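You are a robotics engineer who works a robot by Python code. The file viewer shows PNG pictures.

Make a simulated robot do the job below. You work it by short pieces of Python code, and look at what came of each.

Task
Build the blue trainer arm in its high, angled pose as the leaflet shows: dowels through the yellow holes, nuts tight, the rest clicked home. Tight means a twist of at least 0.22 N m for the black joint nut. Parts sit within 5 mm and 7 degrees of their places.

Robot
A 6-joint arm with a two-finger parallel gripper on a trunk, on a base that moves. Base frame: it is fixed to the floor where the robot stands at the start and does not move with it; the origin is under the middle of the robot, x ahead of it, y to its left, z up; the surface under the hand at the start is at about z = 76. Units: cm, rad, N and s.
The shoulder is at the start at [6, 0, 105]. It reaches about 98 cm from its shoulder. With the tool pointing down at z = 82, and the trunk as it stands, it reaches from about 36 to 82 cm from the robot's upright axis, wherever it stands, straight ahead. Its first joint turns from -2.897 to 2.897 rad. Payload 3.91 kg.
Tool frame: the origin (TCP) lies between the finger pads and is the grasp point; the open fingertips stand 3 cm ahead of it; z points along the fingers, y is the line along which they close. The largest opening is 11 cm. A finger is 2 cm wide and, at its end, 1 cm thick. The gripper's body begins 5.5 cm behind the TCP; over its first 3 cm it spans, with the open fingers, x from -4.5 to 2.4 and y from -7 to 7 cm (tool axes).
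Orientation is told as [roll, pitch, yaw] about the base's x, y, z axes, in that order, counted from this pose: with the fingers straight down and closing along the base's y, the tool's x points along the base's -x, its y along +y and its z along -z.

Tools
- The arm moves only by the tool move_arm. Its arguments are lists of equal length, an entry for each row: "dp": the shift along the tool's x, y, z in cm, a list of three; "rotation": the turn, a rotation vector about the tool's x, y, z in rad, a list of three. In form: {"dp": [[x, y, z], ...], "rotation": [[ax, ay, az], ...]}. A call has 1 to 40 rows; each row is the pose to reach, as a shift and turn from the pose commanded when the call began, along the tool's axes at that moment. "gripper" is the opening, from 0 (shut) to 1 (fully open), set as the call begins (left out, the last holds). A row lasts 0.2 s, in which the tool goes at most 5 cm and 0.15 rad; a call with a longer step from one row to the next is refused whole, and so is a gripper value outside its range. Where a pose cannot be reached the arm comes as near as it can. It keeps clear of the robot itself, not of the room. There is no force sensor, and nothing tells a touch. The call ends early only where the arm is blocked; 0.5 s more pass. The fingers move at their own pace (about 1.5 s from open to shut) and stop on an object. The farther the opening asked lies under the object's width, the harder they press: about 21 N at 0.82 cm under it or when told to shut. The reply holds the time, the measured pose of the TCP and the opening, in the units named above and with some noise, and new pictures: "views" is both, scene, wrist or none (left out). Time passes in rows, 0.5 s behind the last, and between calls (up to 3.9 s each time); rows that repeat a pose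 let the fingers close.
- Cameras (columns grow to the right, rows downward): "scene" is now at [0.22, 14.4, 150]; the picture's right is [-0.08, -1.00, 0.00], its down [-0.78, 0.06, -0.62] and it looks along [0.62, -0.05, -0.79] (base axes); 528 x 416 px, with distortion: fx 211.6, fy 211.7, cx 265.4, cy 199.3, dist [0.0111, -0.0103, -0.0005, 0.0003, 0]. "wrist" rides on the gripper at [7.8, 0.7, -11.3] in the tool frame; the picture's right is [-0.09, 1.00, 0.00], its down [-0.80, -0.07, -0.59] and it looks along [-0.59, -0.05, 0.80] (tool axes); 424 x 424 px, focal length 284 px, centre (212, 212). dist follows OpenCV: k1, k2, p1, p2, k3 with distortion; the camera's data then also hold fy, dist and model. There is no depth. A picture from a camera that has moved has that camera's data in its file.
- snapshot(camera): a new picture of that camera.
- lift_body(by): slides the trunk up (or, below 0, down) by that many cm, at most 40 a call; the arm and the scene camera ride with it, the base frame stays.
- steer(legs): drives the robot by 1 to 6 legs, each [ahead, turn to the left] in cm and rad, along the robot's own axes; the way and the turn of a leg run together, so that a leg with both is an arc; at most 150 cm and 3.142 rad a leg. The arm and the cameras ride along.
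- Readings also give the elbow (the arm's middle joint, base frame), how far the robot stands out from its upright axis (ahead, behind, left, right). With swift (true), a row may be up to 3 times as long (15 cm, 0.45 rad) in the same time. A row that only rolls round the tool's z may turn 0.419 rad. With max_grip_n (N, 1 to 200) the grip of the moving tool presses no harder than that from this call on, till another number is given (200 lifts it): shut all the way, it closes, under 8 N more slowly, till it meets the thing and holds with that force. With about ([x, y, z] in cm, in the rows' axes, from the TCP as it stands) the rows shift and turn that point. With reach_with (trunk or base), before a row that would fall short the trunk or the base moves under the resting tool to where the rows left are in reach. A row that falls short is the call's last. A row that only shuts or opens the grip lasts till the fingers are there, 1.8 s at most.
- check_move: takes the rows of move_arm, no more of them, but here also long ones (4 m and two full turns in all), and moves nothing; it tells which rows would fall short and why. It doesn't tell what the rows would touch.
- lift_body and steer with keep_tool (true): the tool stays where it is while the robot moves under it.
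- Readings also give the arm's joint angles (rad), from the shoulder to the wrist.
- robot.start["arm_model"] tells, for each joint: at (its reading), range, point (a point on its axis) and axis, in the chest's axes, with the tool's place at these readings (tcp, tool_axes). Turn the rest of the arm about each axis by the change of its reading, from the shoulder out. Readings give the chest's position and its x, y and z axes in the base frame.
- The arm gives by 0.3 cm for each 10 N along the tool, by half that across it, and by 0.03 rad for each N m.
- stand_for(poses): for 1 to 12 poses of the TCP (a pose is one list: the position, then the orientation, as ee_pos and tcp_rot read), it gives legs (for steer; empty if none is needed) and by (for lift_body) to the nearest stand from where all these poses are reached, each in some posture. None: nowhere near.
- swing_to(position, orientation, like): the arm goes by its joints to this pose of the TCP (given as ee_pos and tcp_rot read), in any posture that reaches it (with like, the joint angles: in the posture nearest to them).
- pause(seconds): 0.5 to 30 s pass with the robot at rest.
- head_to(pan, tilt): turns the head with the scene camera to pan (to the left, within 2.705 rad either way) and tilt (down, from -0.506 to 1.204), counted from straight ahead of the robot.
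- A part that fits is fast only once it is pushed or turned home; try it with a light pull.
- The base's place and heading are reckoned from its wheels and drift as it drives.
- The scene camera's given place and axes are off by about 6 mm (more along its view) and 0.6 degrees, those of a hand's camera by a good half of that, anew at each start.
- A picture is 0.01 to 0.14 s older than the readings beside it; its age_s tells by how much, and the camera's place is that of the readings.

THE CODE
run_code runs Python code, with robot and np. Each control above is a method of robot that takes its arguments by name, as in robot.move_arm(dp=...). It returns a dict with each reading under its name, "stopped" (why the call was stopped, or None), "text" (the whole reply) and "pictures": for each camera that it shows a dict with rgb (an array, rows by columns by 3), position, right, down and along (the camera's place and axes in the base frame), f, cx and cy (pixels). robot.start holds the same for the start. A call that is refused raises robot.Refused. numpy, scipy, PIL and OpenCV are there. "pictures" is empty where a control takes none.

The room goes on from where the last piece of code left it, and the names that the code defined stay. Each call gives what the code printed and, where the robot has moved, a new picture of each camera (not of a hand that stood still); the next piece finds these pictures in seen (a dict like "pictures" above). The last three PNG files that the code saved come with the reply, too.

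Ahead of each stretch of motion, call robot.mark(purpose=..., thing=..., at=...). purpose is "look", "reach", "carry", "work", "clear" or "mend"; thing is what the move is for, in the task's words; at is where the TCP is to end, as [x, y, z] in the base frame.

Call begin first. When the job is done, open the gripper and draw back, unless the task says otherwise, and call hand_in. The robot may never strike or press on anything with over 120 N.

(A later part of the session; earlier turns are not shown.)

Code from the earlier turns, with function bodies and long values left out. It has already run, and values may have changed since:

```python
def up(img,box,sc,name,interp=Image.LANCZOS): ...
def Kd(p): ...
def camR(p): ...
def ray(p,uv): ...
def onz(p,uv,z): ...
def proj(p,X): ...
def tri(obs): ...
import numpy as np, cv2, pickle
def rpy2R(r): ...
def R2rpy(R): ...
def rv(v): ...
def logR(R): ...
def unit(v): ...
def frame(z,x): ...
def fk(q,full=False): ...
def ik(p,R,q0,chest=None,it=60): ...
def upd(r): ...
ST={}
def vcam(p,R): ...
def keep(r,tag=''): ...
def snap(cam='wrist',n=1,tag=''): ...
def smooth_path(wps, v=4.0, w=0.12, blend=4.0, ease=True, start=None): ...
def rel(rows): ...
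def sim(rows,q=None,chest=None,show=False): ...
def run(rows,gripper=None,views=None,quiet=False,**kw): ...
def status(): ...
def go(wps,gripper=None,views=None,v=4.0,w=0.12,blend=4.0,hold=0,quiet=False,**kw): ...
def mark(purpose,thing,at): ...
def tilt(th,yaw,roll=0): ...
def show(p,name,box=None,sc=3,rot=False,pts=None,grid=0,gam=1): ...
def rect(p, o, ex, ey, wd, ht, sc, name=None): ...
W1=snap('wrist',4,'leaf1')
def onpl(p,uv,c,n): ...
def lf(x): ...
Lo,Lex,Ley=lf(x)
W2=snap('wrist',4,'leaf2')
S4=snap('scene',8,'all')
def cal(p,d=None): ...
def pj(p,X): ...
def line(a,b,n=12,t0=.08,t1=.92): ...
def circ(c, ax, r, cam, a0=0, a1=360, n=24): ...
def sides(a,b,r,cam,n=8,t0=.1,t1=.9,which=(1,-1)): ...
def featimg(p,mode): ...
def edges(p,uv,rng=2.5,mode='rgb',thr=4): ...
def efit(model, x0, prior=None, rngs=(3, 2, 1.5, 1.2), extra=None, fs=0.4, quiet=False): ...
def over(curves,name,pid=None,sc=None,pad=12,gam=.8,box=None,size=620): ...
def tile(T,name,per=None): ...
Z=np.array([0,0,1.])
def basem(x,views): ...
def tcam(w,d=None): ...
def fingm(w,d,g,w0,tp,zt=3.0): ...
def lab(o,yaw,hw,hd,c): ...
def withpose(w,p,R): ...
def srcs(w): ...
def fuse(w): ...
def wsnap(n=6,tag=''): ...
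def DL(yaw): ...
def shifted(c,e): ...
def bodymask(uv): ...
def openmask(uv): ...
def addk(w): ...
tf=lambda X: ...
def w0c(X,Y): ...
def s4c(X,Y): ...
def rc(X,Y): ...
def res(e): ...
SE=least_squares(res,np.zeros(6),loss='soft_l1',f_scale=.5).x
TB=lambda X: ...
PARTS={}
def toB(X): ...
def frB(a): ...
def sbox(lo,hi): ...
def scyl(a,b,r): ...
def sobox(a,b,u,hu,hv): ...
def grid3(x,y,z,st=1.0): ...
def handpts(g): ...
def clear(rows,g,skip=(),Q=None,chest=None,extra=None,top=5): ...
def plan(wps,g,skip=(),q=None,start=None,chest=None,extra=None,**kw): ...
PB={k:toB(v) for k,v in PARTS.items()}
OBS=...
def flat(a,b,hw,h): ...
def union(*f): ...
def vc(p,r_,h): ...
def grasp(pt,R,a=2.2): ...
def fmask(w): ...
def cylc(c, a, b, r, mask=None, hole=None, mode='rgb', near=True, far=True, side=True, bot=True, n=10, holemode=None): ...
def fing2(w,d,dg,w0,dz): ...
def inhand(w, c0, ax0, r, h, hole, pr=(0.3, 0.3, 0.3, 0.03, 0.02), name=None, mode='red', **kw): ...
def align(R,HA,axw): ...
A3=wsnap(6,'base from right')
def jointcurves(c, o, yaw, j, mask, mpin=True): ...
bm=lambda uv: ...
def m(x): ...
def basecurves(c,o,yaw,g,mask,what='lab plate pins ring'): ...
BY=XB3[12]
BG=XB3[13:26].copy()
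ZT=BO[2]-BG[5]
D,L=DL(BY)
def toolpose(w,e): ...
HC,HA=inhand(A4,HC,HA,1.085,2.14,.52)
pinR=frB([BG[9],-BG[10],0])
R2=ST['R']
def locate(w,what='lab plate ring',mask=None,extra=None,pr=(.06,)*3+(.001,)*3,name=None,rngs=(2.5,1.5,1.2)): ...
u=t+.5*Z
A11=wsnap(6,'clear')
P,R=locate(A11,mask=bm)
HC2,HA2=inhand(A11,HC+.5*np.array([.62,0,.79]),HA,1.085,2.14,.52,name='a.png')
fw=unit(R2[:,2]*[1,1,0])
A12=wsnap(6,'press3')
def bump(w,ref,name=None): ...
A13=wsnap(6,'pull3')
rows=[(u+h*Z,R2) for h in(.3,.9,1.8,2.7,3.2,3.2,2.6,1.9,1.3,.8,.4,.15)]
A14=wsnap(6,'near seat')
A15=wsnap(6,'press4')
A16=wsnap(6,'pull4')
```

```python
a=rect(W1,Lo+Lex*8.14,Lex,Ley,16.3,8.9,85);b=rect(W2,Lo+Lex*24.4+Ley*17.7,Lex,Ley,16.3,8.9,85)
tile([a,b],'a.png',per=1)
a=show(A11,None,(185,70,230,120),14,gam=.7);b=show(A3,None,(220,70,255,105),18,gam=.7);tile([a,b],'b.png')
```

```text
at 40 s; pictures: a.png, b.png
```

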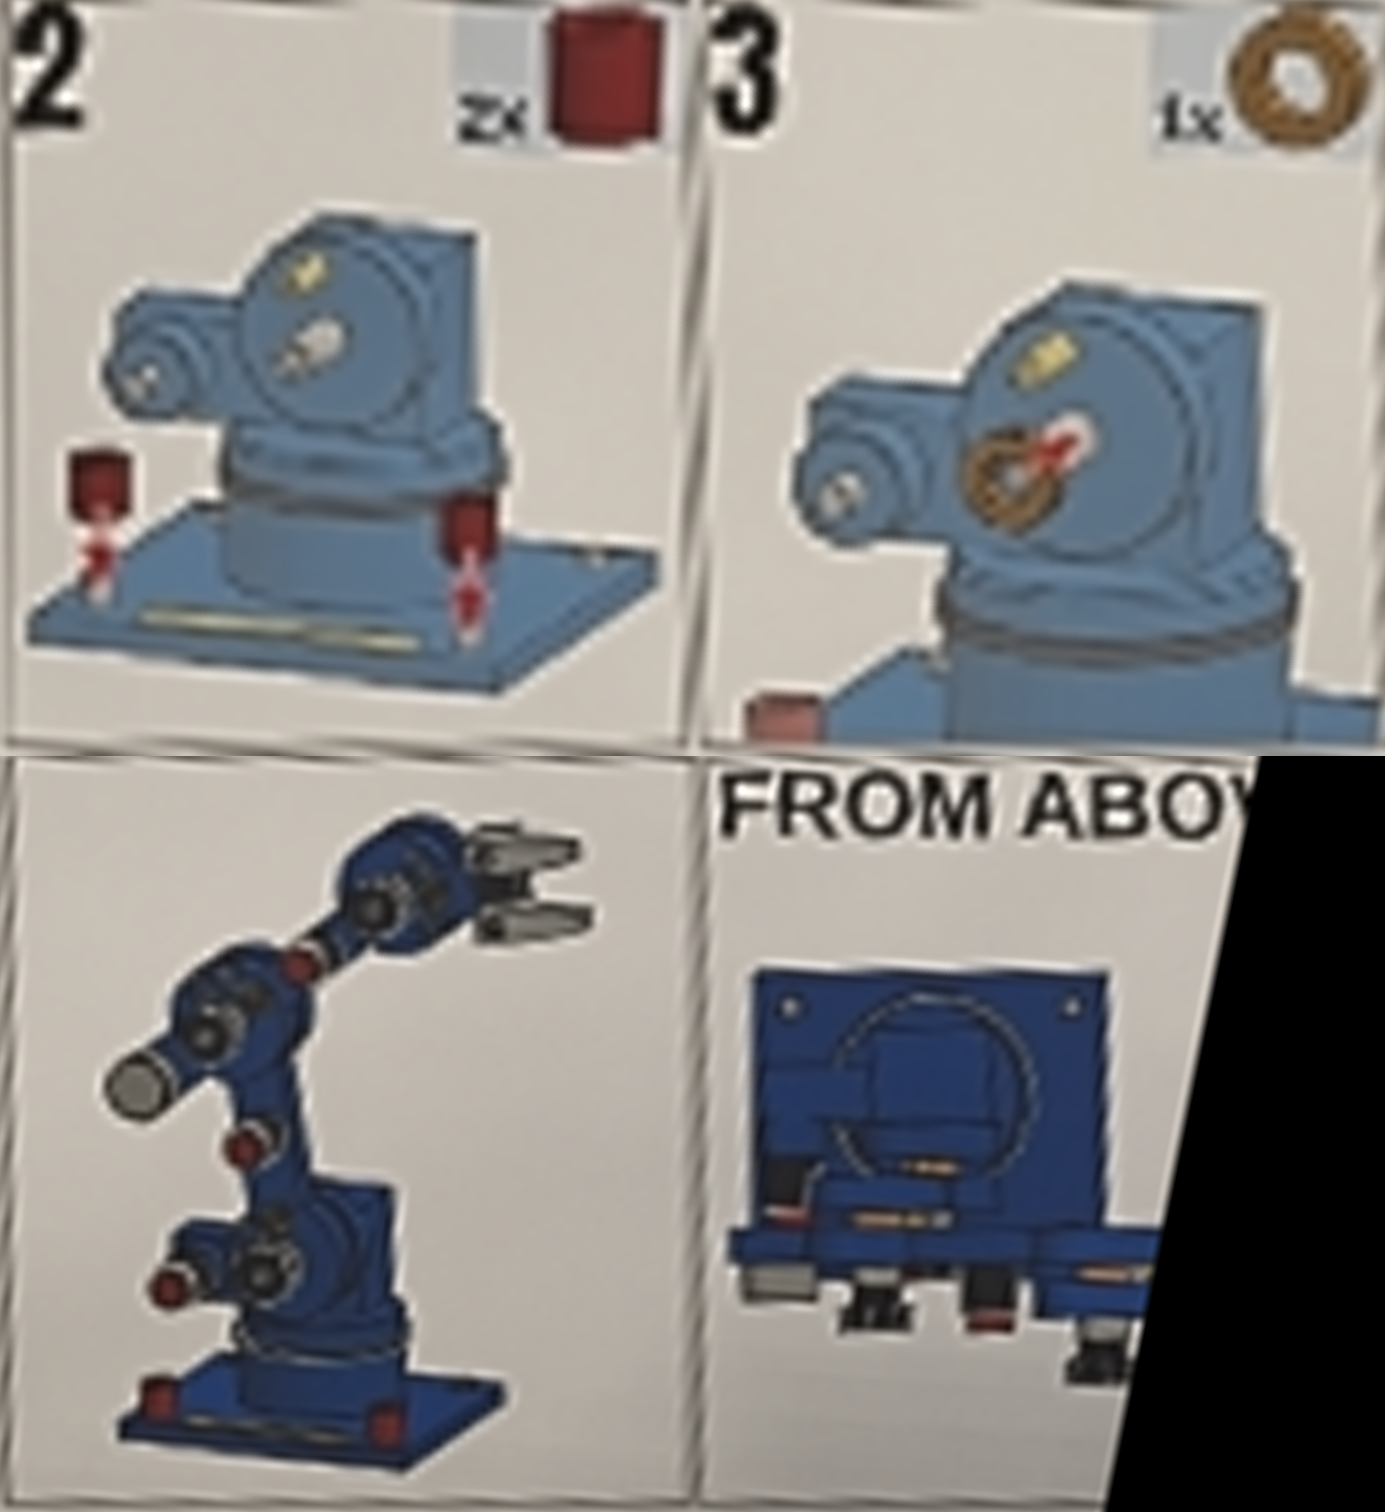

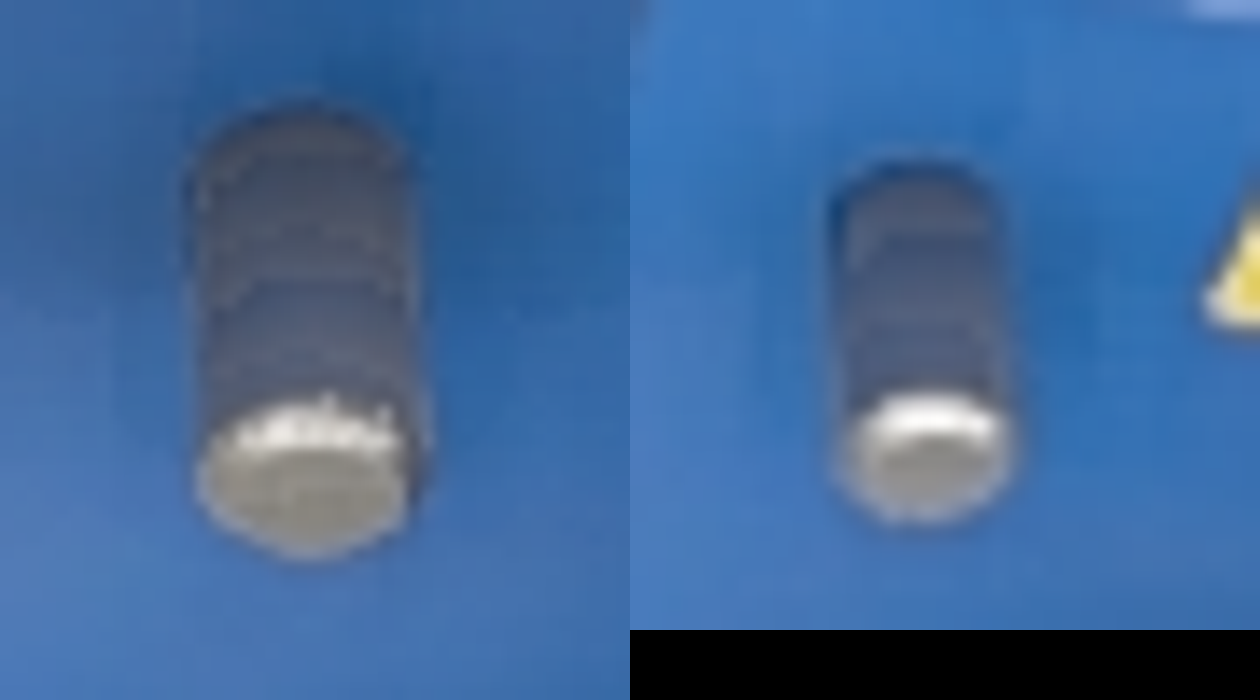

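```python
mark('mend','red bumper',u)
sd=np.cross(Z,fw);u=u+.05*sd
rows=[(u+h*Z,R2) for h in(.25,.25,.9,1.8,2.7,3.2,3.2,2.6,1.9,1.3,.8,.3)]+[(u+h*Z+max(0,-h)*.22*fw,R2) for h in(-.1,-.5,-.9,-1.25,-1.25)]
r=run(rows,max_grip_n=200);A17=wsnap(6,'press5');bump(A17,pinR,'a.png');inhand(A17,HC2,HA2,1.085,2.14,.52)
```

```text
t 43.5 tcp [ 66.05 -16.82  80.85] err(tool) [-0.55   0.053 -0.996] rerr [ 0.005 -0.015 -0.002] gap 2.09 q [ 0.428  0.873  1.796  1.6    0.485 -2.33 ]
locate [-0.082 -0.075  0.009  0.    -0.     0.   ] rms 0.13 80.0
tcp-cmd [-0.29  -0.183  1.136] bumper height,r,side [0.023 1.091 0.009]
fit [ 1.181  0.015  3.582 -0.001 -0.01 ] 
 sd [0.019 0.009 0.034 0.005 0.006] rms 0.2 n 78 / 78
at 44 s; pictures: scene, wrist, a.png
```

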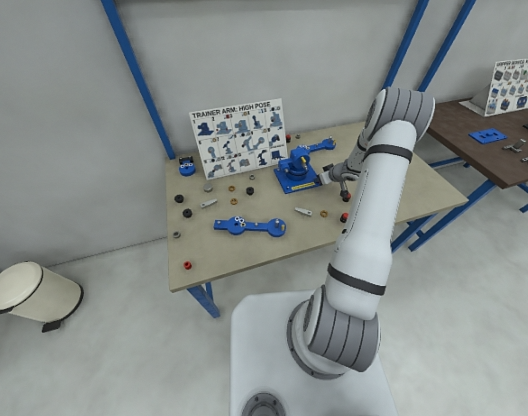

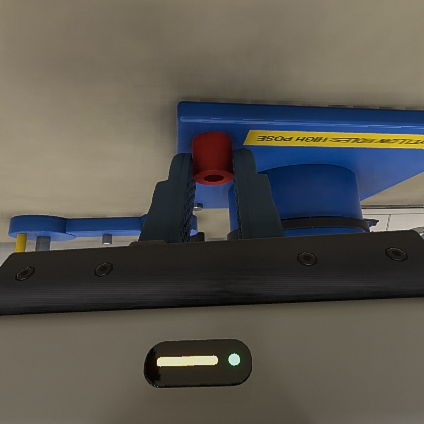

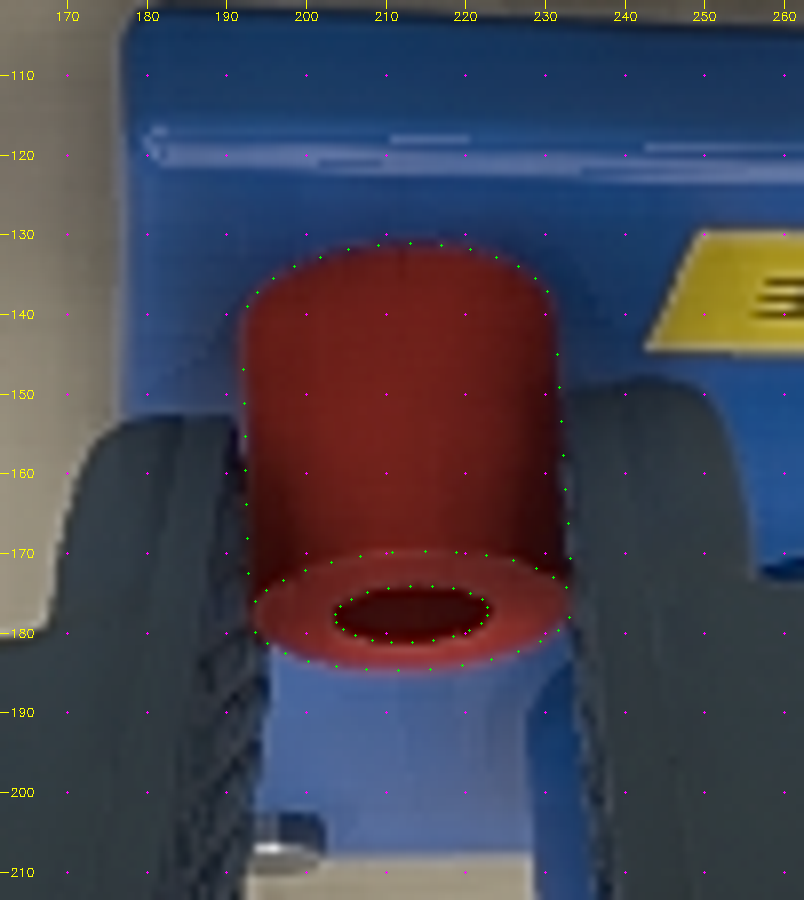

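```python
u2=u-.12*Z
mark('work','red bumper',u2)
r=run([(u-.7*Z+.12*fw,R2),(u-.3*Z,R2),(u2-.05*Z,R2)])
r=run([(u2,R2)],gripper=.26)
r=run([(u2,R2)],gripper=0,max_grip_n=1);B0=wsnap(6);bump(B0,pinR)
r=run([(u2+.07*Z,R2)]);B1=wsnap(6);bump(B1,pinR)
r=run([(u2+.15*Z,R2)]);B2=wsnap(6);bump(B2,pinR,'a.png')
```

```text
t 44.3 tcp [ 66.08 -16.82  80.87] err(tool) [-0.135  0.041  0.025] rerr [ 0.003 -0.004 -0.001] gap 2.09 q [ 0.428  0.864  1.799  1.581  0.482 -2.309]
t 45.2 tcp [ 65.97 -16.87  80.71] err(tool) [0.09  0.04  0.116] rerr [ 0.002 -0.002  0.   ] gap 2.9 q [ 0.426  0.866  1.799  1.574  0.48  -2.302]
t 47.1 tcp [ 66.   -16.89  80.73] err(tool) [0.062 0.009 0.112] rerr [ 0.002 -0.002  0.   ] gap 2.17 q [ 0.426  0.866  1.798  1.574  0.48  -2.302]
locate [-0.026 -0.028 -0.012 -0.    -0.     0.   ] rms 0.12 80.0
tcp-cmd [-0.01  -0.06  -0.042] bumper height,r,side [0.005 1.095 0.014]
t 47.5 tcp [ 66.19 -16.96  80.89] err(tool) [-0.107 -0.132  0.131] rerr [ 0.002 -0.002  0.   ] gap 2.18 q [ 0.426  0.864  1.798  1.571  0.478 -2.297]
locate [-0.093 -0.018 -0.022  0.     0.     0.   ] rms 0.13 80.0
tcp-cmd [-0.008 -0.059 -0.046] bumper height,r,side [0.069 1.096 0.014]
t 47.9 tcp [ 66.03 -16.98  80.9 ] err(tool) [ 0.057 -0.085  0.091] rerr [ 0.002 -0.002  0.   ] gap 2.18 q [ 0.426  0.862  1.798  1.569  0.478 -2.295]
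locate [-0.068 -0.033 -0.004  0.    -0.     0.   ] rms 0.12 81.0
tcp-cmd [ 0.005 -0.054 -0.041] bumper height,r,side [0.16  1.094 0.014]
at 48 s; pictures: scene, wrist, a.png
```

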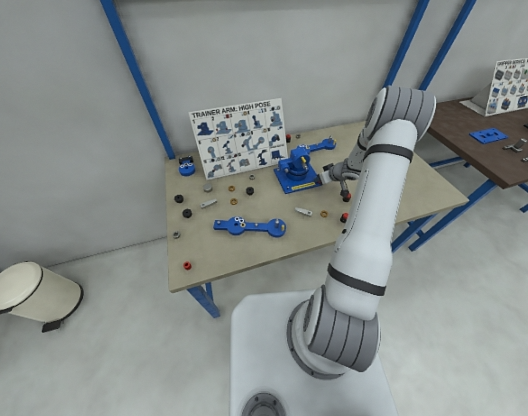

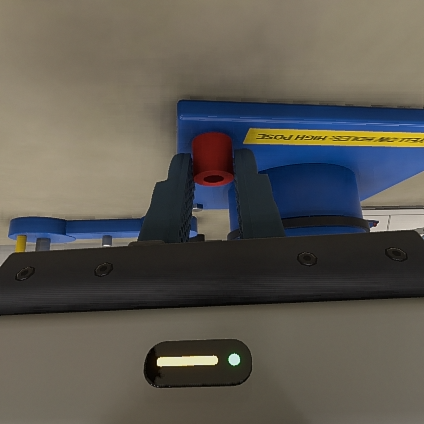

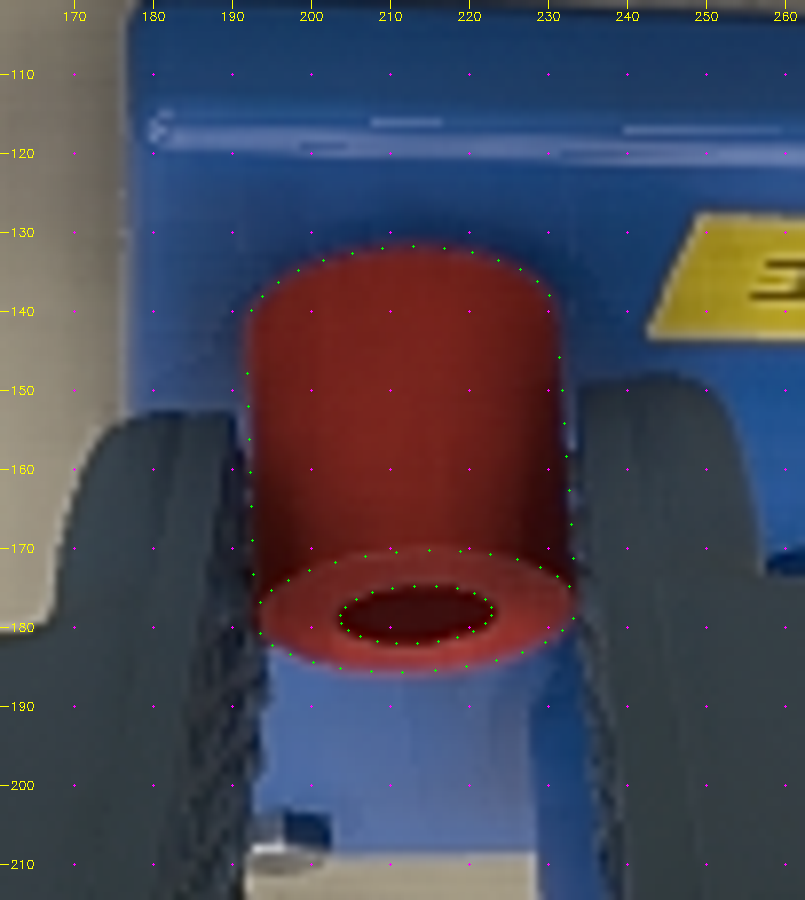

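```python
mark('mend','red bumper',u2)
u2=u2+.02*sd*0
r=run([(u2+.15*Z,R2)],max_grip_n=200)
rows=smooth_path([(u2+2.5*Z,R2),(u2+7*Z-5*fw,R2)],v=2.2,blend=1)
rows+=smooth_path([(u2+3.2*Z,R2),(u2+2.1*Z,R2)],v=2.2,blend=1,start=rows[-1])+[(u2+h*Z,R2) for h in(1.8,1.5,1.25,1.,.75,.5,.3,.15,.05,-.05,-.15,-.22,-.22,-.22)]
print(clear(rows,2.2))
r=run(rows);B3=wsnap(6);bump(B3,pinR)
r=run([(u2-.12*Z,R2),(u2-.03*Z,R2)],gripper=.26)
r=run([(u2,R2)],gripper=0,max_grip_n=1);B4=wsnap(6);bump(B4,pinR)
r=run([(u2+.06*Z,R2)]);B5=wsnap(6);bump(B5,pinR,'a.png')
```

```text
t 48.5 tcp [ 66.15 -17.04  81.02] err(tool) [-0.084 -0.189  0.049] rerr [ 0.002 -0.002  0.   ] gap 2.1 q [ 0.426  0.86   1.798  1.566  0.478 -2.292]
[(0.4, 'plate*', 'tip', 23), (1.4, 'table*', 'tip', 23), (2.1, 'stud', 'body', 22), (3.1, 'motB', 'cam', 23), (3.2, 'shaft', 'body', 25)]
t 53.8 tcp [ 66.12 -17.02  80.83] err(tool) [-0.179 -0.158 -0.105] rerr [ 0.004 -0.003  0.001] gap 2.1 q [ 0.428  0.866  1.798  1.578  0.482 -2.306]
locate [-0.071  0.001  0.007 -0.    -0.     0.001] rms 0.12 80.0
tcp-cmd [-0.028 -0.059  0.184] bumper height,r,side [0.004 1.094 0.02 ]
t 54.8 tcp [ 66.15 -17.    80.78] err(tool) [-0.06  -0.152  0.106] rerr [ 0.002 -0.003 -0.001] gap 2.9 q [ 0.426  0.866  1.799  1.58   0.482 -2.307]
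t 56.7 tcp [ 66.15 -17.02  80.88] err(tool) [-0.096 -0.17   0.046] rerr [ 0.003 -0.002 -0.002] gap 2.13 q [ 0.426  0.864  1.799  1.574  0.48  -2.304]
locate [-0.076 -0.043 -0.042 -0.     0.     0.   ] rms 0.13 80.0
tcp-cmd [ 0.014 -0.055 -0.002] bumper height,r,side [0.059 1.09  0.011]
t 57.0 tcp [ 66.15 -17.02  80.87] err(tool) [-0.053 -0.17   0.101] rerr [ 0.003 -0.002 -0.002] gap 2.14 q [ 0.426  0.864  1.799  1.574  0.48  -2.304]
locate [-0.077 -0.042 -0.046 -0.     0.     0.   ] rms 0.13 80.0
tcp-cmd [ 0.012 -0.055 -0.061] bumper height,r,side [0.059 1.09  0.012]
at 57 s; pictures: scene, wrist, a.png
```

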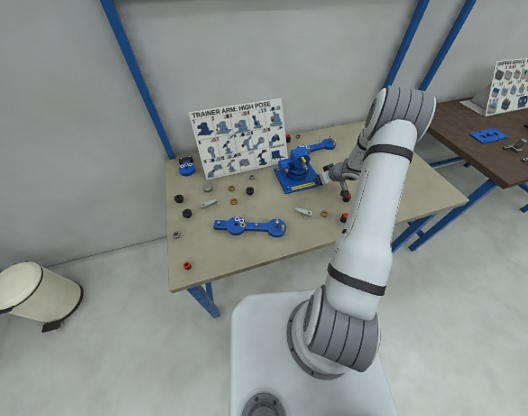

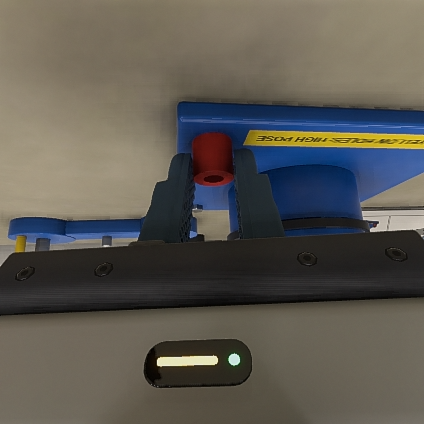

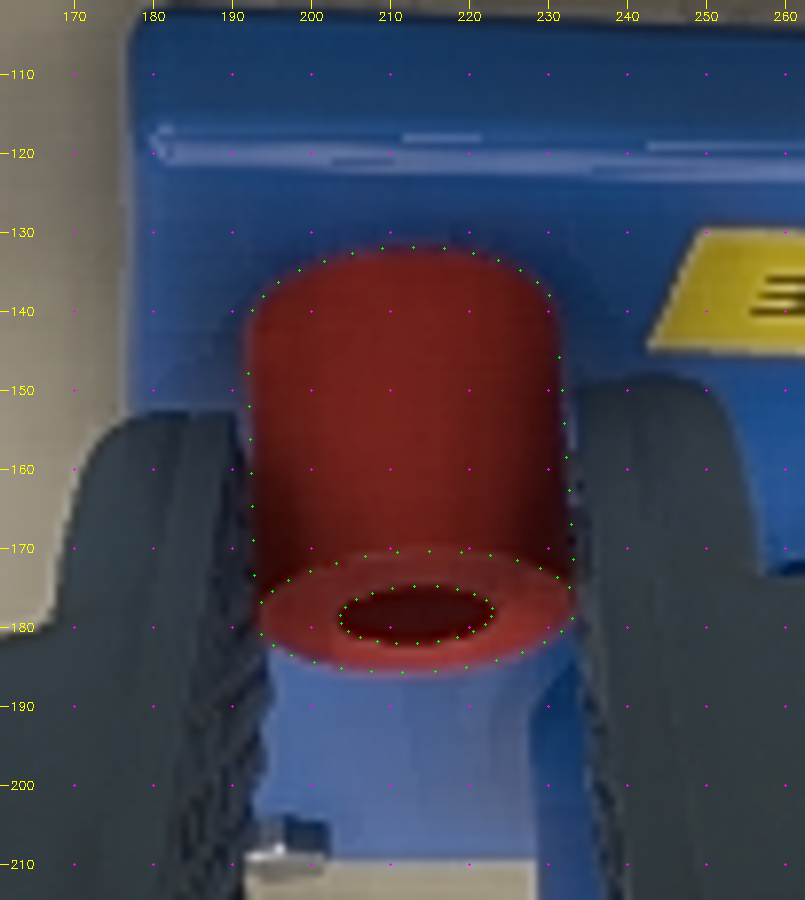

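```python
mark('work','red bumper',u2+.15*Z)
r=run([(u2+.14*Z,R2)]);B6=wsnap(6);bump(B6,pinR,'a.png');inhand(B6,HC2,HA2,1.085,2.14,.52);inhand(B5,HC2,HA2,1.085,2.14,.52);inhand(B3,HC2,HA2,1.085,2.14,.52);
```

```text
t 57.5 tcp [ 66.04 -16.93  80.86] err(tool) [ 0.053 -0.043  0.133] rerr [ 0.003 -0.002 -0.002] gap 2.14 q [ 0.428  0.862  1.801  1.574  0.48  -2.304]
locate [-0.084 -0.021 -0.023  0.     0.     0.   ] rms 0.11 80.0
tcp-cmd [-0.059 -0.074 -0.067] bumper height,r,side [0.1   1.097 0.018]
fit [ 1.146  0.007  3.536 -0.014 -0.005] 
 sd [0.02  0.009 0.034 0.006 0.006] rms 0.21 n 78 / 78
fit [ 1.146  0.006  3.538 -0.013 -0.004] 
 sd [0.019 0.009 0.034 0.005 0.006] rms 0.2 n 78 / 78
fit [ 1.147  0.004  3.537 -0.018 -0.003] 
 sd [0.019 0.009 0.034 0.005 0.007] rms 0.23 n 78 / 78
at 58 s; pictures: scene, wrist, a.png
```

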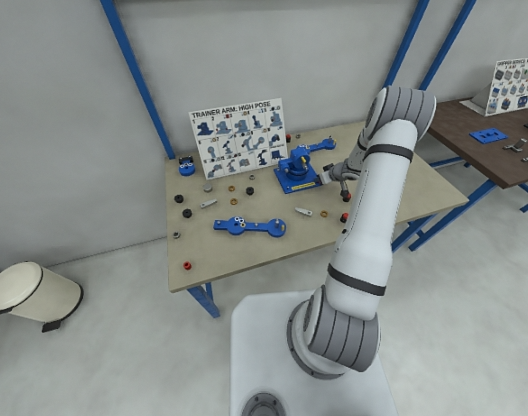

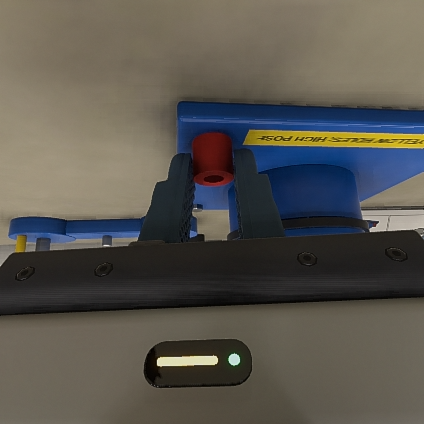

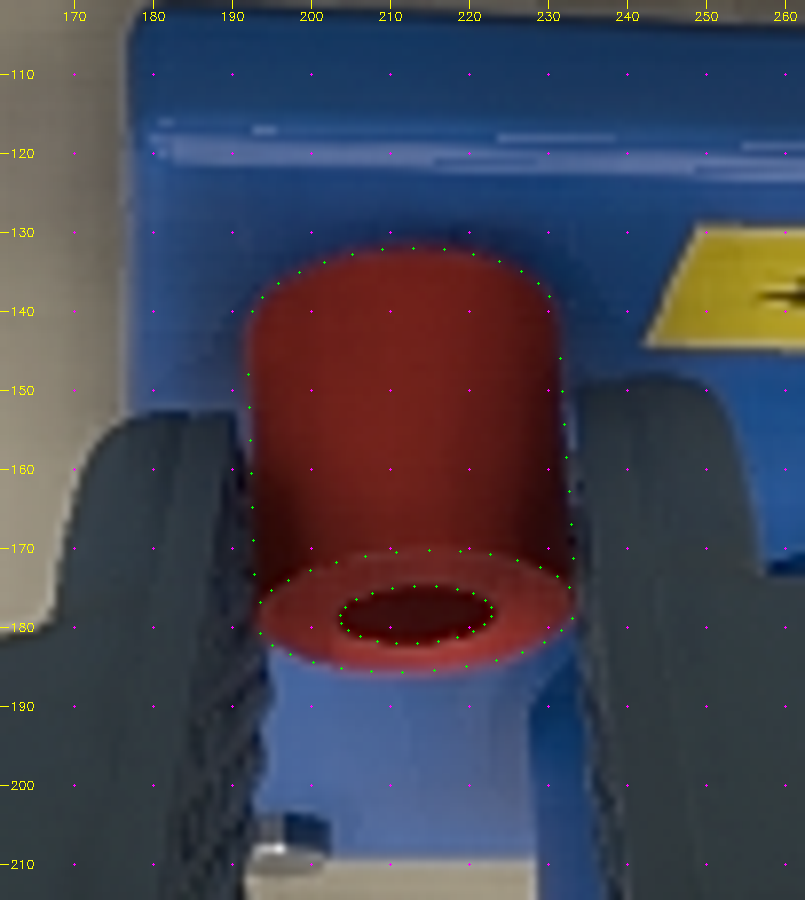

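```python
r=run([(u2+.25*Z,R2),(u2+.4*Z,R2)]);B7=wsnap(6);bump(B7,pinR);inhand(B7,HC2,HA2,1.085,2.14,.52,name='a.png');
```

```text
t 58.2 tcp [ 66.13 -16.94  81.26] err(tool) [-0.095 -0.089  0.071] rerr [ 0.001 -0.002 -0.002] gap 2.14 q [ 0.426  0.857  1.801  1.564  0.48  -2.29 ]
locate [-0.054 -0.013 -0.027 -0.     0.     0.   ] rms 0.11 82.0
tcp-cmd [ 0.012 -0.063 -0.016] bumper height,r,side [0.144 1.097 0.004]
fit [ 1.163  0.009  3.51  -0.012 -0.004] 
 sd [0.02  0.009 0.035 0.005 0.006] rms 0.22 n 78 / 78
at 58 s; pictures: scene, wrist, a.png
```

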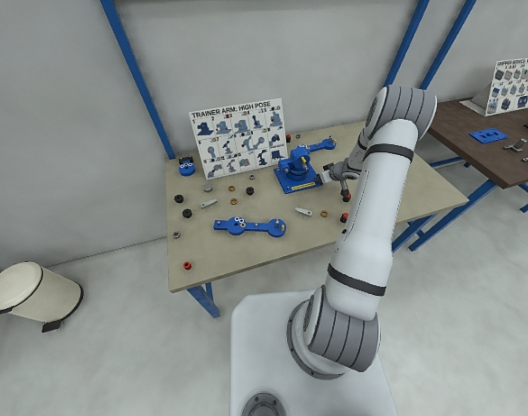

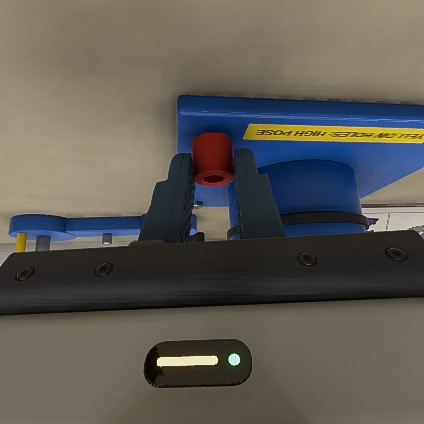

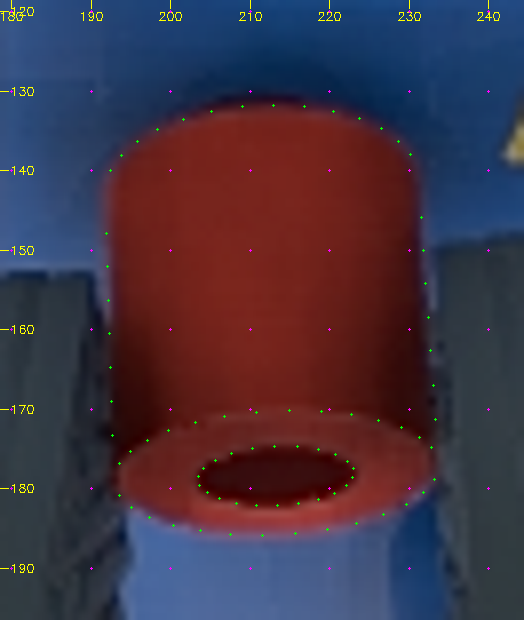

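```python
mark('mend','red bumper',u2)
rows=[(u2+h*Z,R2) for h in(.4,1.0,2.0,3.0,3.3,2.7,1.9,1.3,.8,.3)]+[(u2+h*Z+max(0,-h)*.22*fw,R2) for h in(-.1,-.55,-.55,-.55,-.2,-.05)]
r=run(rows,max_grip_n=200)
# plan the way to the left bumper
for yawL,yaw2 in ((1.6,.3),(.3,-.35),(1.5,.45)):
    print('---',yawL,yaw2)
    RL=tilt(np.radians(38),yawL);gL=grasp([*PARTS['redL'][:2],ZT+1.75],RL)
    back=u2-5*R2[:,2]-2*fw
    rows,q=plan([(back,R2),(np.array([52,0,92.]),tilt(np.radians(30 if yawL>1 else 5),.7 if yawL>1 else .3)),(gL-6*RL[:,2]+4*Z,RL),(gL,RL)],4,('redL','redR'))
    R3=tilt(np.radians(38),yaw2);tL=grasp(frB([BG[9],BG[10],1.75]),R3)
    rows,q=plan([(gL+9*Z,RL),(tL+7*Z-5*D,R3),(tL+3*Z,R3),(tL,R3)],2.2,('redL','redR'),q,start=rows[-1])
```

```text
t 61.6 tcp [ 66.06 -16.97  80.9 ] err(tool) [-0.082 -0.088 -0.054] rerr [ 0.    -0.003 -0.002] gap 2.08 q [ 0.428  0.864  1.801  1.583  0.48  -2.311]
--- 1.6 0.3
n 22 err 0.0 q [-0.77  0.73  2.36  2.26  0.63 -3.08] step [0.1  0.11 0.08 0.13 0.03 0.12] marg -0.07 5 minJ6 0.42 
    [(0.4, 'table*', 'tip', 21), (1.5, 'plate*', 'tip', 0), (3.5, 'stud', 'body', 0), (4.1, 'turret*', 'tip', 0), (4.2, 'motB', 'cam', 0)]
n 19 err 0.0 q [ 0.13  0.77  2.08  2.45  0.41 -2.83] step [0.09 0.09 0.09 0.11 0.04 0.13] marg -0.07 5 minJ6 0.37 
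    [(0.1, 'stud', 'body', 18), (0.5, 'plate*', 'tip', 18), (1.2, 'shaft', 'body', 18), (1.5, 'table*', 'tip', 18), (2.0, 'mpin', 'body', 18)]
--- 0.3 -0.35
n 23 err 0.0 q [-1.25  0.73  2.34 -2.11  0.62  3.04] step [0.15 0.11 0.09 1.1  0.1  1.22] marg -0.03 5 minJ6 0.07 
    [(0.4, 'table*', 'tip', 22), (1.6, 'plate*', 'tip', 0), (3.5, 'stud', 'body', 0), (4.1, 'turret*', 'tip', 0), (4.3, 'motB', 'cam', 0)]
n 19 err 0.0 q [-0.07  0.77  2.08 -2.46  0.41  2.84] step [0.11 0.09 0.1  0.1  0.03 0.13] marg -0.03 5 minJ6 0.37 
    [(0.5, 'plate*', 'tip', 18), (1.4, 'mpin', 'body', 18), (1.5, 'fore', 'cam', 18), (1.5, 'table*', 'tip', 18), (2.1, 'boss', 'body', 18)]
--- 1.5 0.45
n 22 err 0.0 q [-0.8   0.72  2.39  2.41  0.64 -3.11] step [0.1  0.11 0.08 0.12 0.04 0.11] marg -0.11 5 minJ6 0.42 
    [(0.4, 'table*', 'tip', 21), (1.5, 'plate*', 'tip', 0), (3.5, 'stud', 'body', 0), (4.1, 'turret*', 'tip', 0), (4.2, 'motB', 'cam', 0)]
n 19 err 0.0 q [ 0.17  0.78  2.04  2.14  0.44 -2.7 ] step [0.1  0.1  0.09 0.11 0.05 0.12] marg -0.11 5 minJ6 0.41 
    [(-0.0, 'stud', 'body', 18), (0.2, 'shaft', 'body', 18), (0.5, 'plate*', 'tip', 18), (1.5, 'table*', 'tip', 18), (1.9, 'mpin', 'body', 18)]
at 62 s; pictures: scene, wrist
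```

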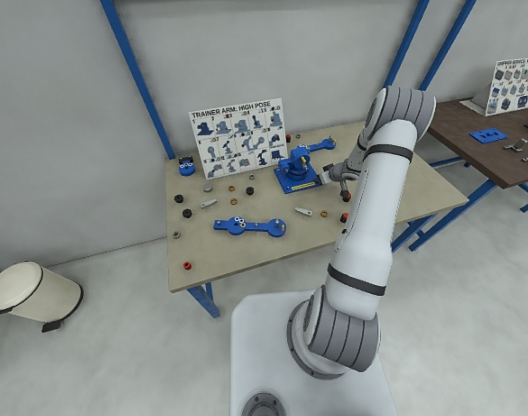

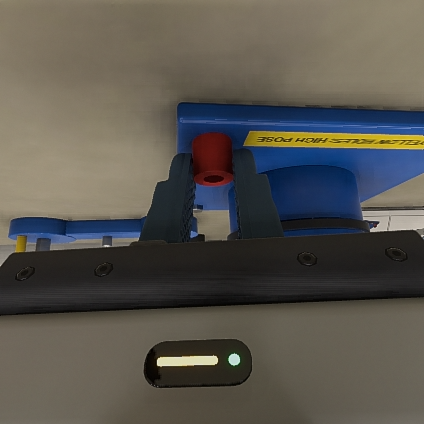

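```python
zt=-BG[5]
OBS.update(disc=scyl([4.97,0,10.31],[7,0,10.31],3.8),shaft=scyl([1.3,0,10.31],[5,0,10.31],.8),stud=scyl([.3,0,10.31],[1.3,0,10.31],.4),dowel=scyl([1.9,.48,12.98],[5,.48,12.98],.48),
 bracket=sbox([6.5,3,5.5],[10.5,9.6,10.2]),boss=scyl([4.98,7.42,7.81],[7,7.42,7.81],1.9),mpin=scyl([3.7,7.42,7.81],[5,7.42,7.81],.6),redR=scyl([.49,-7.6,0],[.49,-7.6,2.2],1.1))
for k in('motA','motB'):PB[k]=toB(PARTS[k]);OBS[k]=scyl([*PB[k][:2],zt],[*PB[k][:2],zt+3.65],1.5)
def hor(roll=0,yaw=None):
    # tool along the shafts; roll 0: camera on top, +90: camera to the left (seen from the robot)
    D,L=DL(BY if yaw is None else yaw);a=np.radians(roll);return frame(D,np.cos(a)*Z+np.sin(a)*L)
for dz in (-15,-25):
  ch=(ST['cp']+[0,0,dz],ST['cR'])
  for th,yawL,yaw2 in ((30,1.0,-.1),(30,.6,-.1)):
    print('---',dz,th,yawL,yaw2)
    st=(np.array([56,-15,92.]),tilt(np.radians(30),.3));q=ik(*st,ST['q'],ch)[0]
    RL=tilt(np.radians(th),yawL);gL=grasp([*PARTS['redL'][:2],ZT+1.75],RL)
    rows,q=plan([(np.array([50,10,92.]),tilt(np.radians(10),.4)),(gL-6*RL[:,2]+4*Z,RL),(gL,RL)],4,('redL',),q,start=st,chest=ch)
    R3=tilt(np.radians(th),yaw2);tL=grasp(frB([BG[9],BG[10],1.75]),R3)
    rows,q=plan([(gL+9*Z,RL),(tL+7*Z-5*D,R3),(tL+3*Z,R3),(tL,R3)],2.2,('redL',),q,start=rows[-1],chest=ch)
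  for yw,roll in ((0.2,90),(-.6,60),(-1.0,0)):
    Rw=tilt(0,yw);gw=np.array([*PARTS['washA'][:2],ZT+3.15]);q1=ik(gw,Rw,[.3,.4,2,0,1,0],ch)[0];print('washer',yw,q1)
    sh=frB([4.97,0,10.31]);Rh=hor(roll)
    plan([(gw+10*Z,Rw),(sh-12*D+3*Z,Rh),(sh-3.3*D,Rh)],3,('washA',),q1,start=(gw,Rw),chest=ch)
```

```text
--- -15 30 1.0 -0.1
n 19 err 0.0 q [-0.99  0.24  2.4  -0.17 -0.02  0.17] step [0.11 0.1  0.07 0.37 0.11 0.37] marg 0.16 2 minJ6 0.02 
    [(0.5, 'table*', 'tip', 18), (6.8, 'fore*', 'tip', 7), (7.1, 'table', 'body', 18), (8.4, 'stud*', 'tip', 1), (9.2, 'shaft*', 'tip', 1)]
n 19 err 0.0 q [ 0.01  0.43  2.02 -0.26  0.17  0.34] step [0.1  0.1  0.07 0.28 0.1  0.28] marg 0.16 2 minJ6 0.02 
    [(0.6, 'plate*', 'tip', 18), (1.6, 'table*', 'tip', 18), (2.1, 'stud', 'body', 18), (2.9, 'shaft', 'body', 18), (3.2, 'mpin*', 'tip', 16)]
--- -15 30 0.6 -0.1
n 20 err 0.0 q [-1.12  0.26  2.37 -1.37  0.26  1.82] step [0.12 0.1  0.07 0.24 0.07 0.24] marg 0.2 2 minJ6 0.26 
    [(0.5, 'table*', 'tip', 19), (6.8, 'fore*', 'tip', 8), (7.1, 'table', 'body', 19), (8.4, 'stud*', 'tip', 1), (9.3, 'shaft*', 'tip', 1)]
n 19 err 0.0 q [ 0.01  0.43  2.02 -0.26  0.17  0.34] step [0.11 0.1  0.07 0.28 0.06 0.29] marg 0.17 2 minJ6 0.17 
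    [(0.6, 'plate*', 'tip', 18), (1.6, 'table*', 'tip', 18), (2.1, 'stud', 'body', 18), (2.9, 'shaft', 'body', 18), (3.2, 'mpin*', 'tip', 16)]
washer 0.2 [ 0.335  0.403  2.031  0.     0.708 -0.535]
n 24 err 0.0 q [ 0.32  0.61  2.16  2.57  1.26 -1.38] step [0.05 0.07 0.08 0.15 0.09 0.07] marg 0.2 2 minJ6 0.71 
    [(-0.3, 'dowel*', 'tip', 23), (-0.0, 'stud*', 'tip', 21), (0.3, 'disc*', 'tip', 23), (0.3, 'shaft*', 'finger', 22), (1.1, 'turret*', 'finger', 23)]
washer -0.6 [0.335 0.403 2.031 0.    0.708 0.265]
n 23 err 0.0 q [ 0.32  0.61  2.16  2.57  1.26 -0.85] step [0.05 0.07 0.08 0.18 0.09 0.1 ] marg 0.2 2 minJ6 0.71 
    [(0.1, 'dowel*', 'tip', 21), (0.1, 'stud*', 'tip', 20), (0.3, 'disc*', 'tip', 22), (0.3, 'shaft*', 'tip', 21), (1.1, 'turret*', 'finger', 22)]
washer -1.0 [0.335 0.403 2.031 0.    0.708 0.665]
n 26 err 0.0 q [0.32 0.61 2.16 2.57 1.26 0.2 ] step [0.05 0.07 0.08 0.14 0.09 0.04] marg 0.2 2 minJ6 0.71 
    [(0.3, 'disc*', 'tip', 25), (0.7, 'shaft*', 'finger', 25), (1.1, 'dowel*', 'tip', 24), (1.1, 'stud*', 'finger', 25), (1.6, 'table*', 'tip', 0)]
--- -25 30 1.0 -0.1
n 19 err 0.0 q [-0.99  0.02  2.3   0.01  0.3  -0.02] step [0.11 0.08 0.07 0.08 0.11 0.13] marg 0.27 2 minJ6 0.3 
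    [(0.5, 'table*', 'tip', 18), (6.8, 'fore*', 'tip', 7), (7.1, 'table', 'body', 18), (8.4, 'stud*', 'tip', 1), (9.2, 'shaft*', 'tip', 1)]
n 19 err 0.0 q [ 0.01  0.28  1.93 -0.11  0.42  0.18] step [0.1  0.09 0.06 0.03 0.09 0.05] marg 0.27 2 minJ6 0.3 
    [(0.6, 'plate*', 'tip', 18), (1.6, 'table*', 'tip', 18), (2.1, 'stud', 'body', 18), (2.9, 'shaft', 'body', 18), (3.2, 'mpin*', 'tip', 16)]
--- -25 30 0.6 -0.1
n 20 err 0.0 q [-1.12  0.05  2.27 -0.63  0.43  1.04] step [0.12 0.07 0.07 0.1  0.1  0.16] marg 0.3 2 minJ6 0.43 
    [(0.5, 'table*', 'tip', 19), (6.8, 'fore*', 'tip', 8), (7.1, 'table', 'body', 19), (8.4, 'stud*', 'tip', 1), (9.3, 'shaft*', 'tip', 1)]
n 19 err 0.0 q [ 0.01  0.28  1.93 -0.11  0.42  0.18] step [0.11 0.09 0.06 0.08 0.08 0.1 ] marg 0.3 2 minJ6 0.42 
    [(0.6, 'plate*', 'tip', 18), (1.6, 'table*', 'tip', 18), (2.1, 'stud', 'body', 18), (2.9, 'shaft', 'body', 18), (3.2, 'mpin*', 'tip', 16)]
washer 0.2 [ 0.335  0.252  1.93   0.     0.959 -0.535]
n 24 err 0.0 q [ 0.32  0.39  2.14  2.51  1.06 -1.23] step [0.05 0.08 0.07 0.17 0.09 0.06] marg 0.25 2 minJ6 0.95 
    [(-0.3, 'dowel*', 'tip', 23), (-0.0, 'stud*', 'tip', 21), (0.3, 'disc*', 'tip', 23), (0.3, 'shaft*', 'finger', 22), (1.1, 'turret*', 'finger', 23)]
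washer -0.6 [0.335 0.252 1.93  0.    0.959 0.265]
n 23 err 0.0 q [ 0.32  0.39  2.14  2.51  1.06 -0.7 ] step [0.05 0.08 0.07 0.18 0.09 0.09] marg 0.25 2 minJ6 0.88 
    [(0.1, 'dowel*', 'tip', 21), (0.1, 'stud*', 'tip', 20), (0.3, 'disc*', 'tip', 22), (0.3, 'shaft*', 'tip', 21), (1.1, 'turret*', 'finger', 22)]
washer -1.0 [0.335 0.252 1.93  0.    0.959 0.665]
n 26 err 0.0 q [0.32 0.39 2.14 2.51 1.06 0.34] step [0.05 0.08 0.07 0.16 0.09 0.03] marg 0.25 2 minJ6 0.96 
    [(0.3, 'disc*', 'tip', 25), (0.7, 'shaft*', 'finger', 25), (1.1, 'dowel*', 'tip', 24), (1.1, 'stud*', 'finger', 25), (1.6, 'table*', 'tip', 0)]
at 62 s; pictures: none, as the robot has not moved
```

```python
st=(np.array([55,-12,91.]),tilt(np.radians(25),.25))
rows,q=plan([(u2-3*R2[:,2]-1.5*fw,R2),(u2-5*R2[:,2]-4*fw+1*Z,R2),st],3.6,('redR',))
mark('clear','red bumper',st[0])
r=run([(ST['p'],ST['R'])],gripper=.33)
r=run(rows)
mark('reach','red bumper',PARTS['redL'])
r=robot.lift_body(by=-25,keep_tool=True);upd(r);print(r['text']);status()
```

```text
n 7 err 0.0 q [ 0.34  0.45  2.15  0.97  0.29 -1.49] step [0.07 0.09 0.08 0.19 0.09 0.27] marg 0.41 2 minJ6 0.29 
    [(1.4, 'plate*', 'tip', 0), (2.5, 'table*', 'tip', 0), (3.8, 'stud', 'body', 0), (4.1, 'turret*', 'tip', 0), (4.6, 'shaft', 'body', 0)]
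t 62.4 tcp [ 66.05 -16.97  80.87] err(tool) [-0.056 -0.084 -0.036] rerr [ 0.    -0.003 -0.002] gap 3.66 q [ 0.428  0.866  1.799  1.58   0.48  -2.309]
t 64.2 tcp [ 55.06 -11.93  90.89] err(tool) [-0.022  0.053  0.132] rerr [-0.002 -0.004  0.003] gap 3.66 q [ 0.335  0.45   2.154  0.981  0.29  -1.499]
t: 68.3
ee_pos: [55.11, -11.91, 90.9]
tcp_rot: [-0.003, -0.436, 0.254]
finger_gap: 3.66
joint angles: [0.332, 0.086, 0.0, 1.862, 0.312, 0.845, -0.749]
elbow: [12.67, -2.29, 119.74]
trunk travel left (down, up): [-22.5, 38.5]
robot x, y, heading: [-0.48, 0.12, -0.001]
stands out: [57.8, 26.0, 26.3, 26.3]
chest position: [0.02, -0.07, 80.0]
chest axes: [[1.0, 0.0, 0.0], [0.0, 1.0, 0.0], [0.0, 0.0, 1.0]]
head pan, tilt: [-0.077, 0.904]
t 68.3 tcp [ 55.11 -11.91  90.9 ] err(tool) [-0.075  0.06   0.145] rerr [ 0.001  0.    -0.004] gap 3.66 q [ 0.332  0.086  1.862  0.312  0.845 -0.749]
at 68 s; pictures: scene, wrist
```

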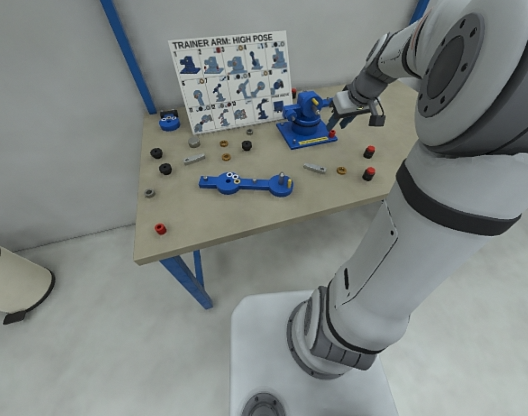

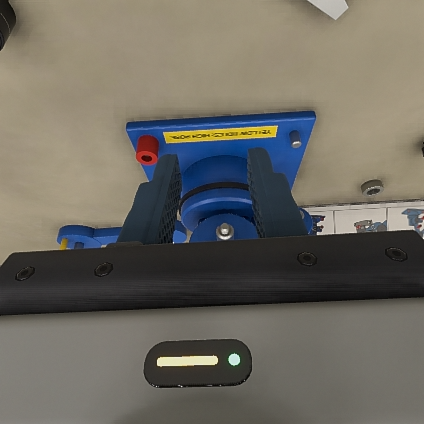

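```python
C1=wsnap(6,'base front');P,R=locate(C1);ST['p']=ST['p']+.6*(P-ST['p'])
def scal(p):
    C=camR(p);C0=camR(S4);e=np.r_[C@C0.T@SE[:3],C@C0.T@SE[3:]];return shifted(p,e)
S5=scal(snap('scene',8));print(onz(S5,(160,227.3),ZT+2.2),PARTS['redL'])
RL=tilt(np.radians(30),.95);gL=grasp([*onz(S5,(160,227.3),ZT+2.2)[:2],ZT+1.7],RL);pre=gL-3.5*RL[:,2]+1.5*Z
rows,q=plan([(np.array([46,10,91.]),tilt(np.radians(20),.45)),(pre-2*RL[:,2]+3*Z,RL),(pre,RL)],4.5,blend=8)
mark('reach','red bumper',gL)
r=run(rows,gripper=.42);C2=wsnap(6,'redL pre');c=cal(C2)
show(C2,'a.png',(140,60,290,210),6,grid=10,pts=pj(c,circ(gL+2.2*RL[:,2]+.5*Z,Z,1.1,c)));show(S5,'b.png',(130,100,390,250),5.5,grid=20);
```

```text
locate [ 0.009 -0.002  0.002 -0.    -0.     0.   ] rms 0.19 107.0
[30.583 37.936 78.33 ] [30.818 38.324 78.428]
n 17 err 0.0 q [-1.02 -0.1   2.28 -0.08  0.44  0.13] step [0.11 0.05 0.05 0.04 0.07 0.08] marg 0.28 2 minJ6 0.44 
    [(3.6, 'redL*', 'tip', 16), (4.8, 'fore*', 'tip', 6), (4.9, 'table*', 'tip', 16), (8.8, 'stud*', 'tip', 0), (9.8, 'shaft*', 'tip', 0)]
t 72.1 tcp [29.07 35.65 84.16] err(tool) [-0.043 -0.099  0.147] rerr [0.    0.002 0.001] gap 4.57 q [-1.016 -0.096  2.286 -0.079  0.433  0.129]
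at 72 s; pictures: scene, wrist, a.png, b.png
```

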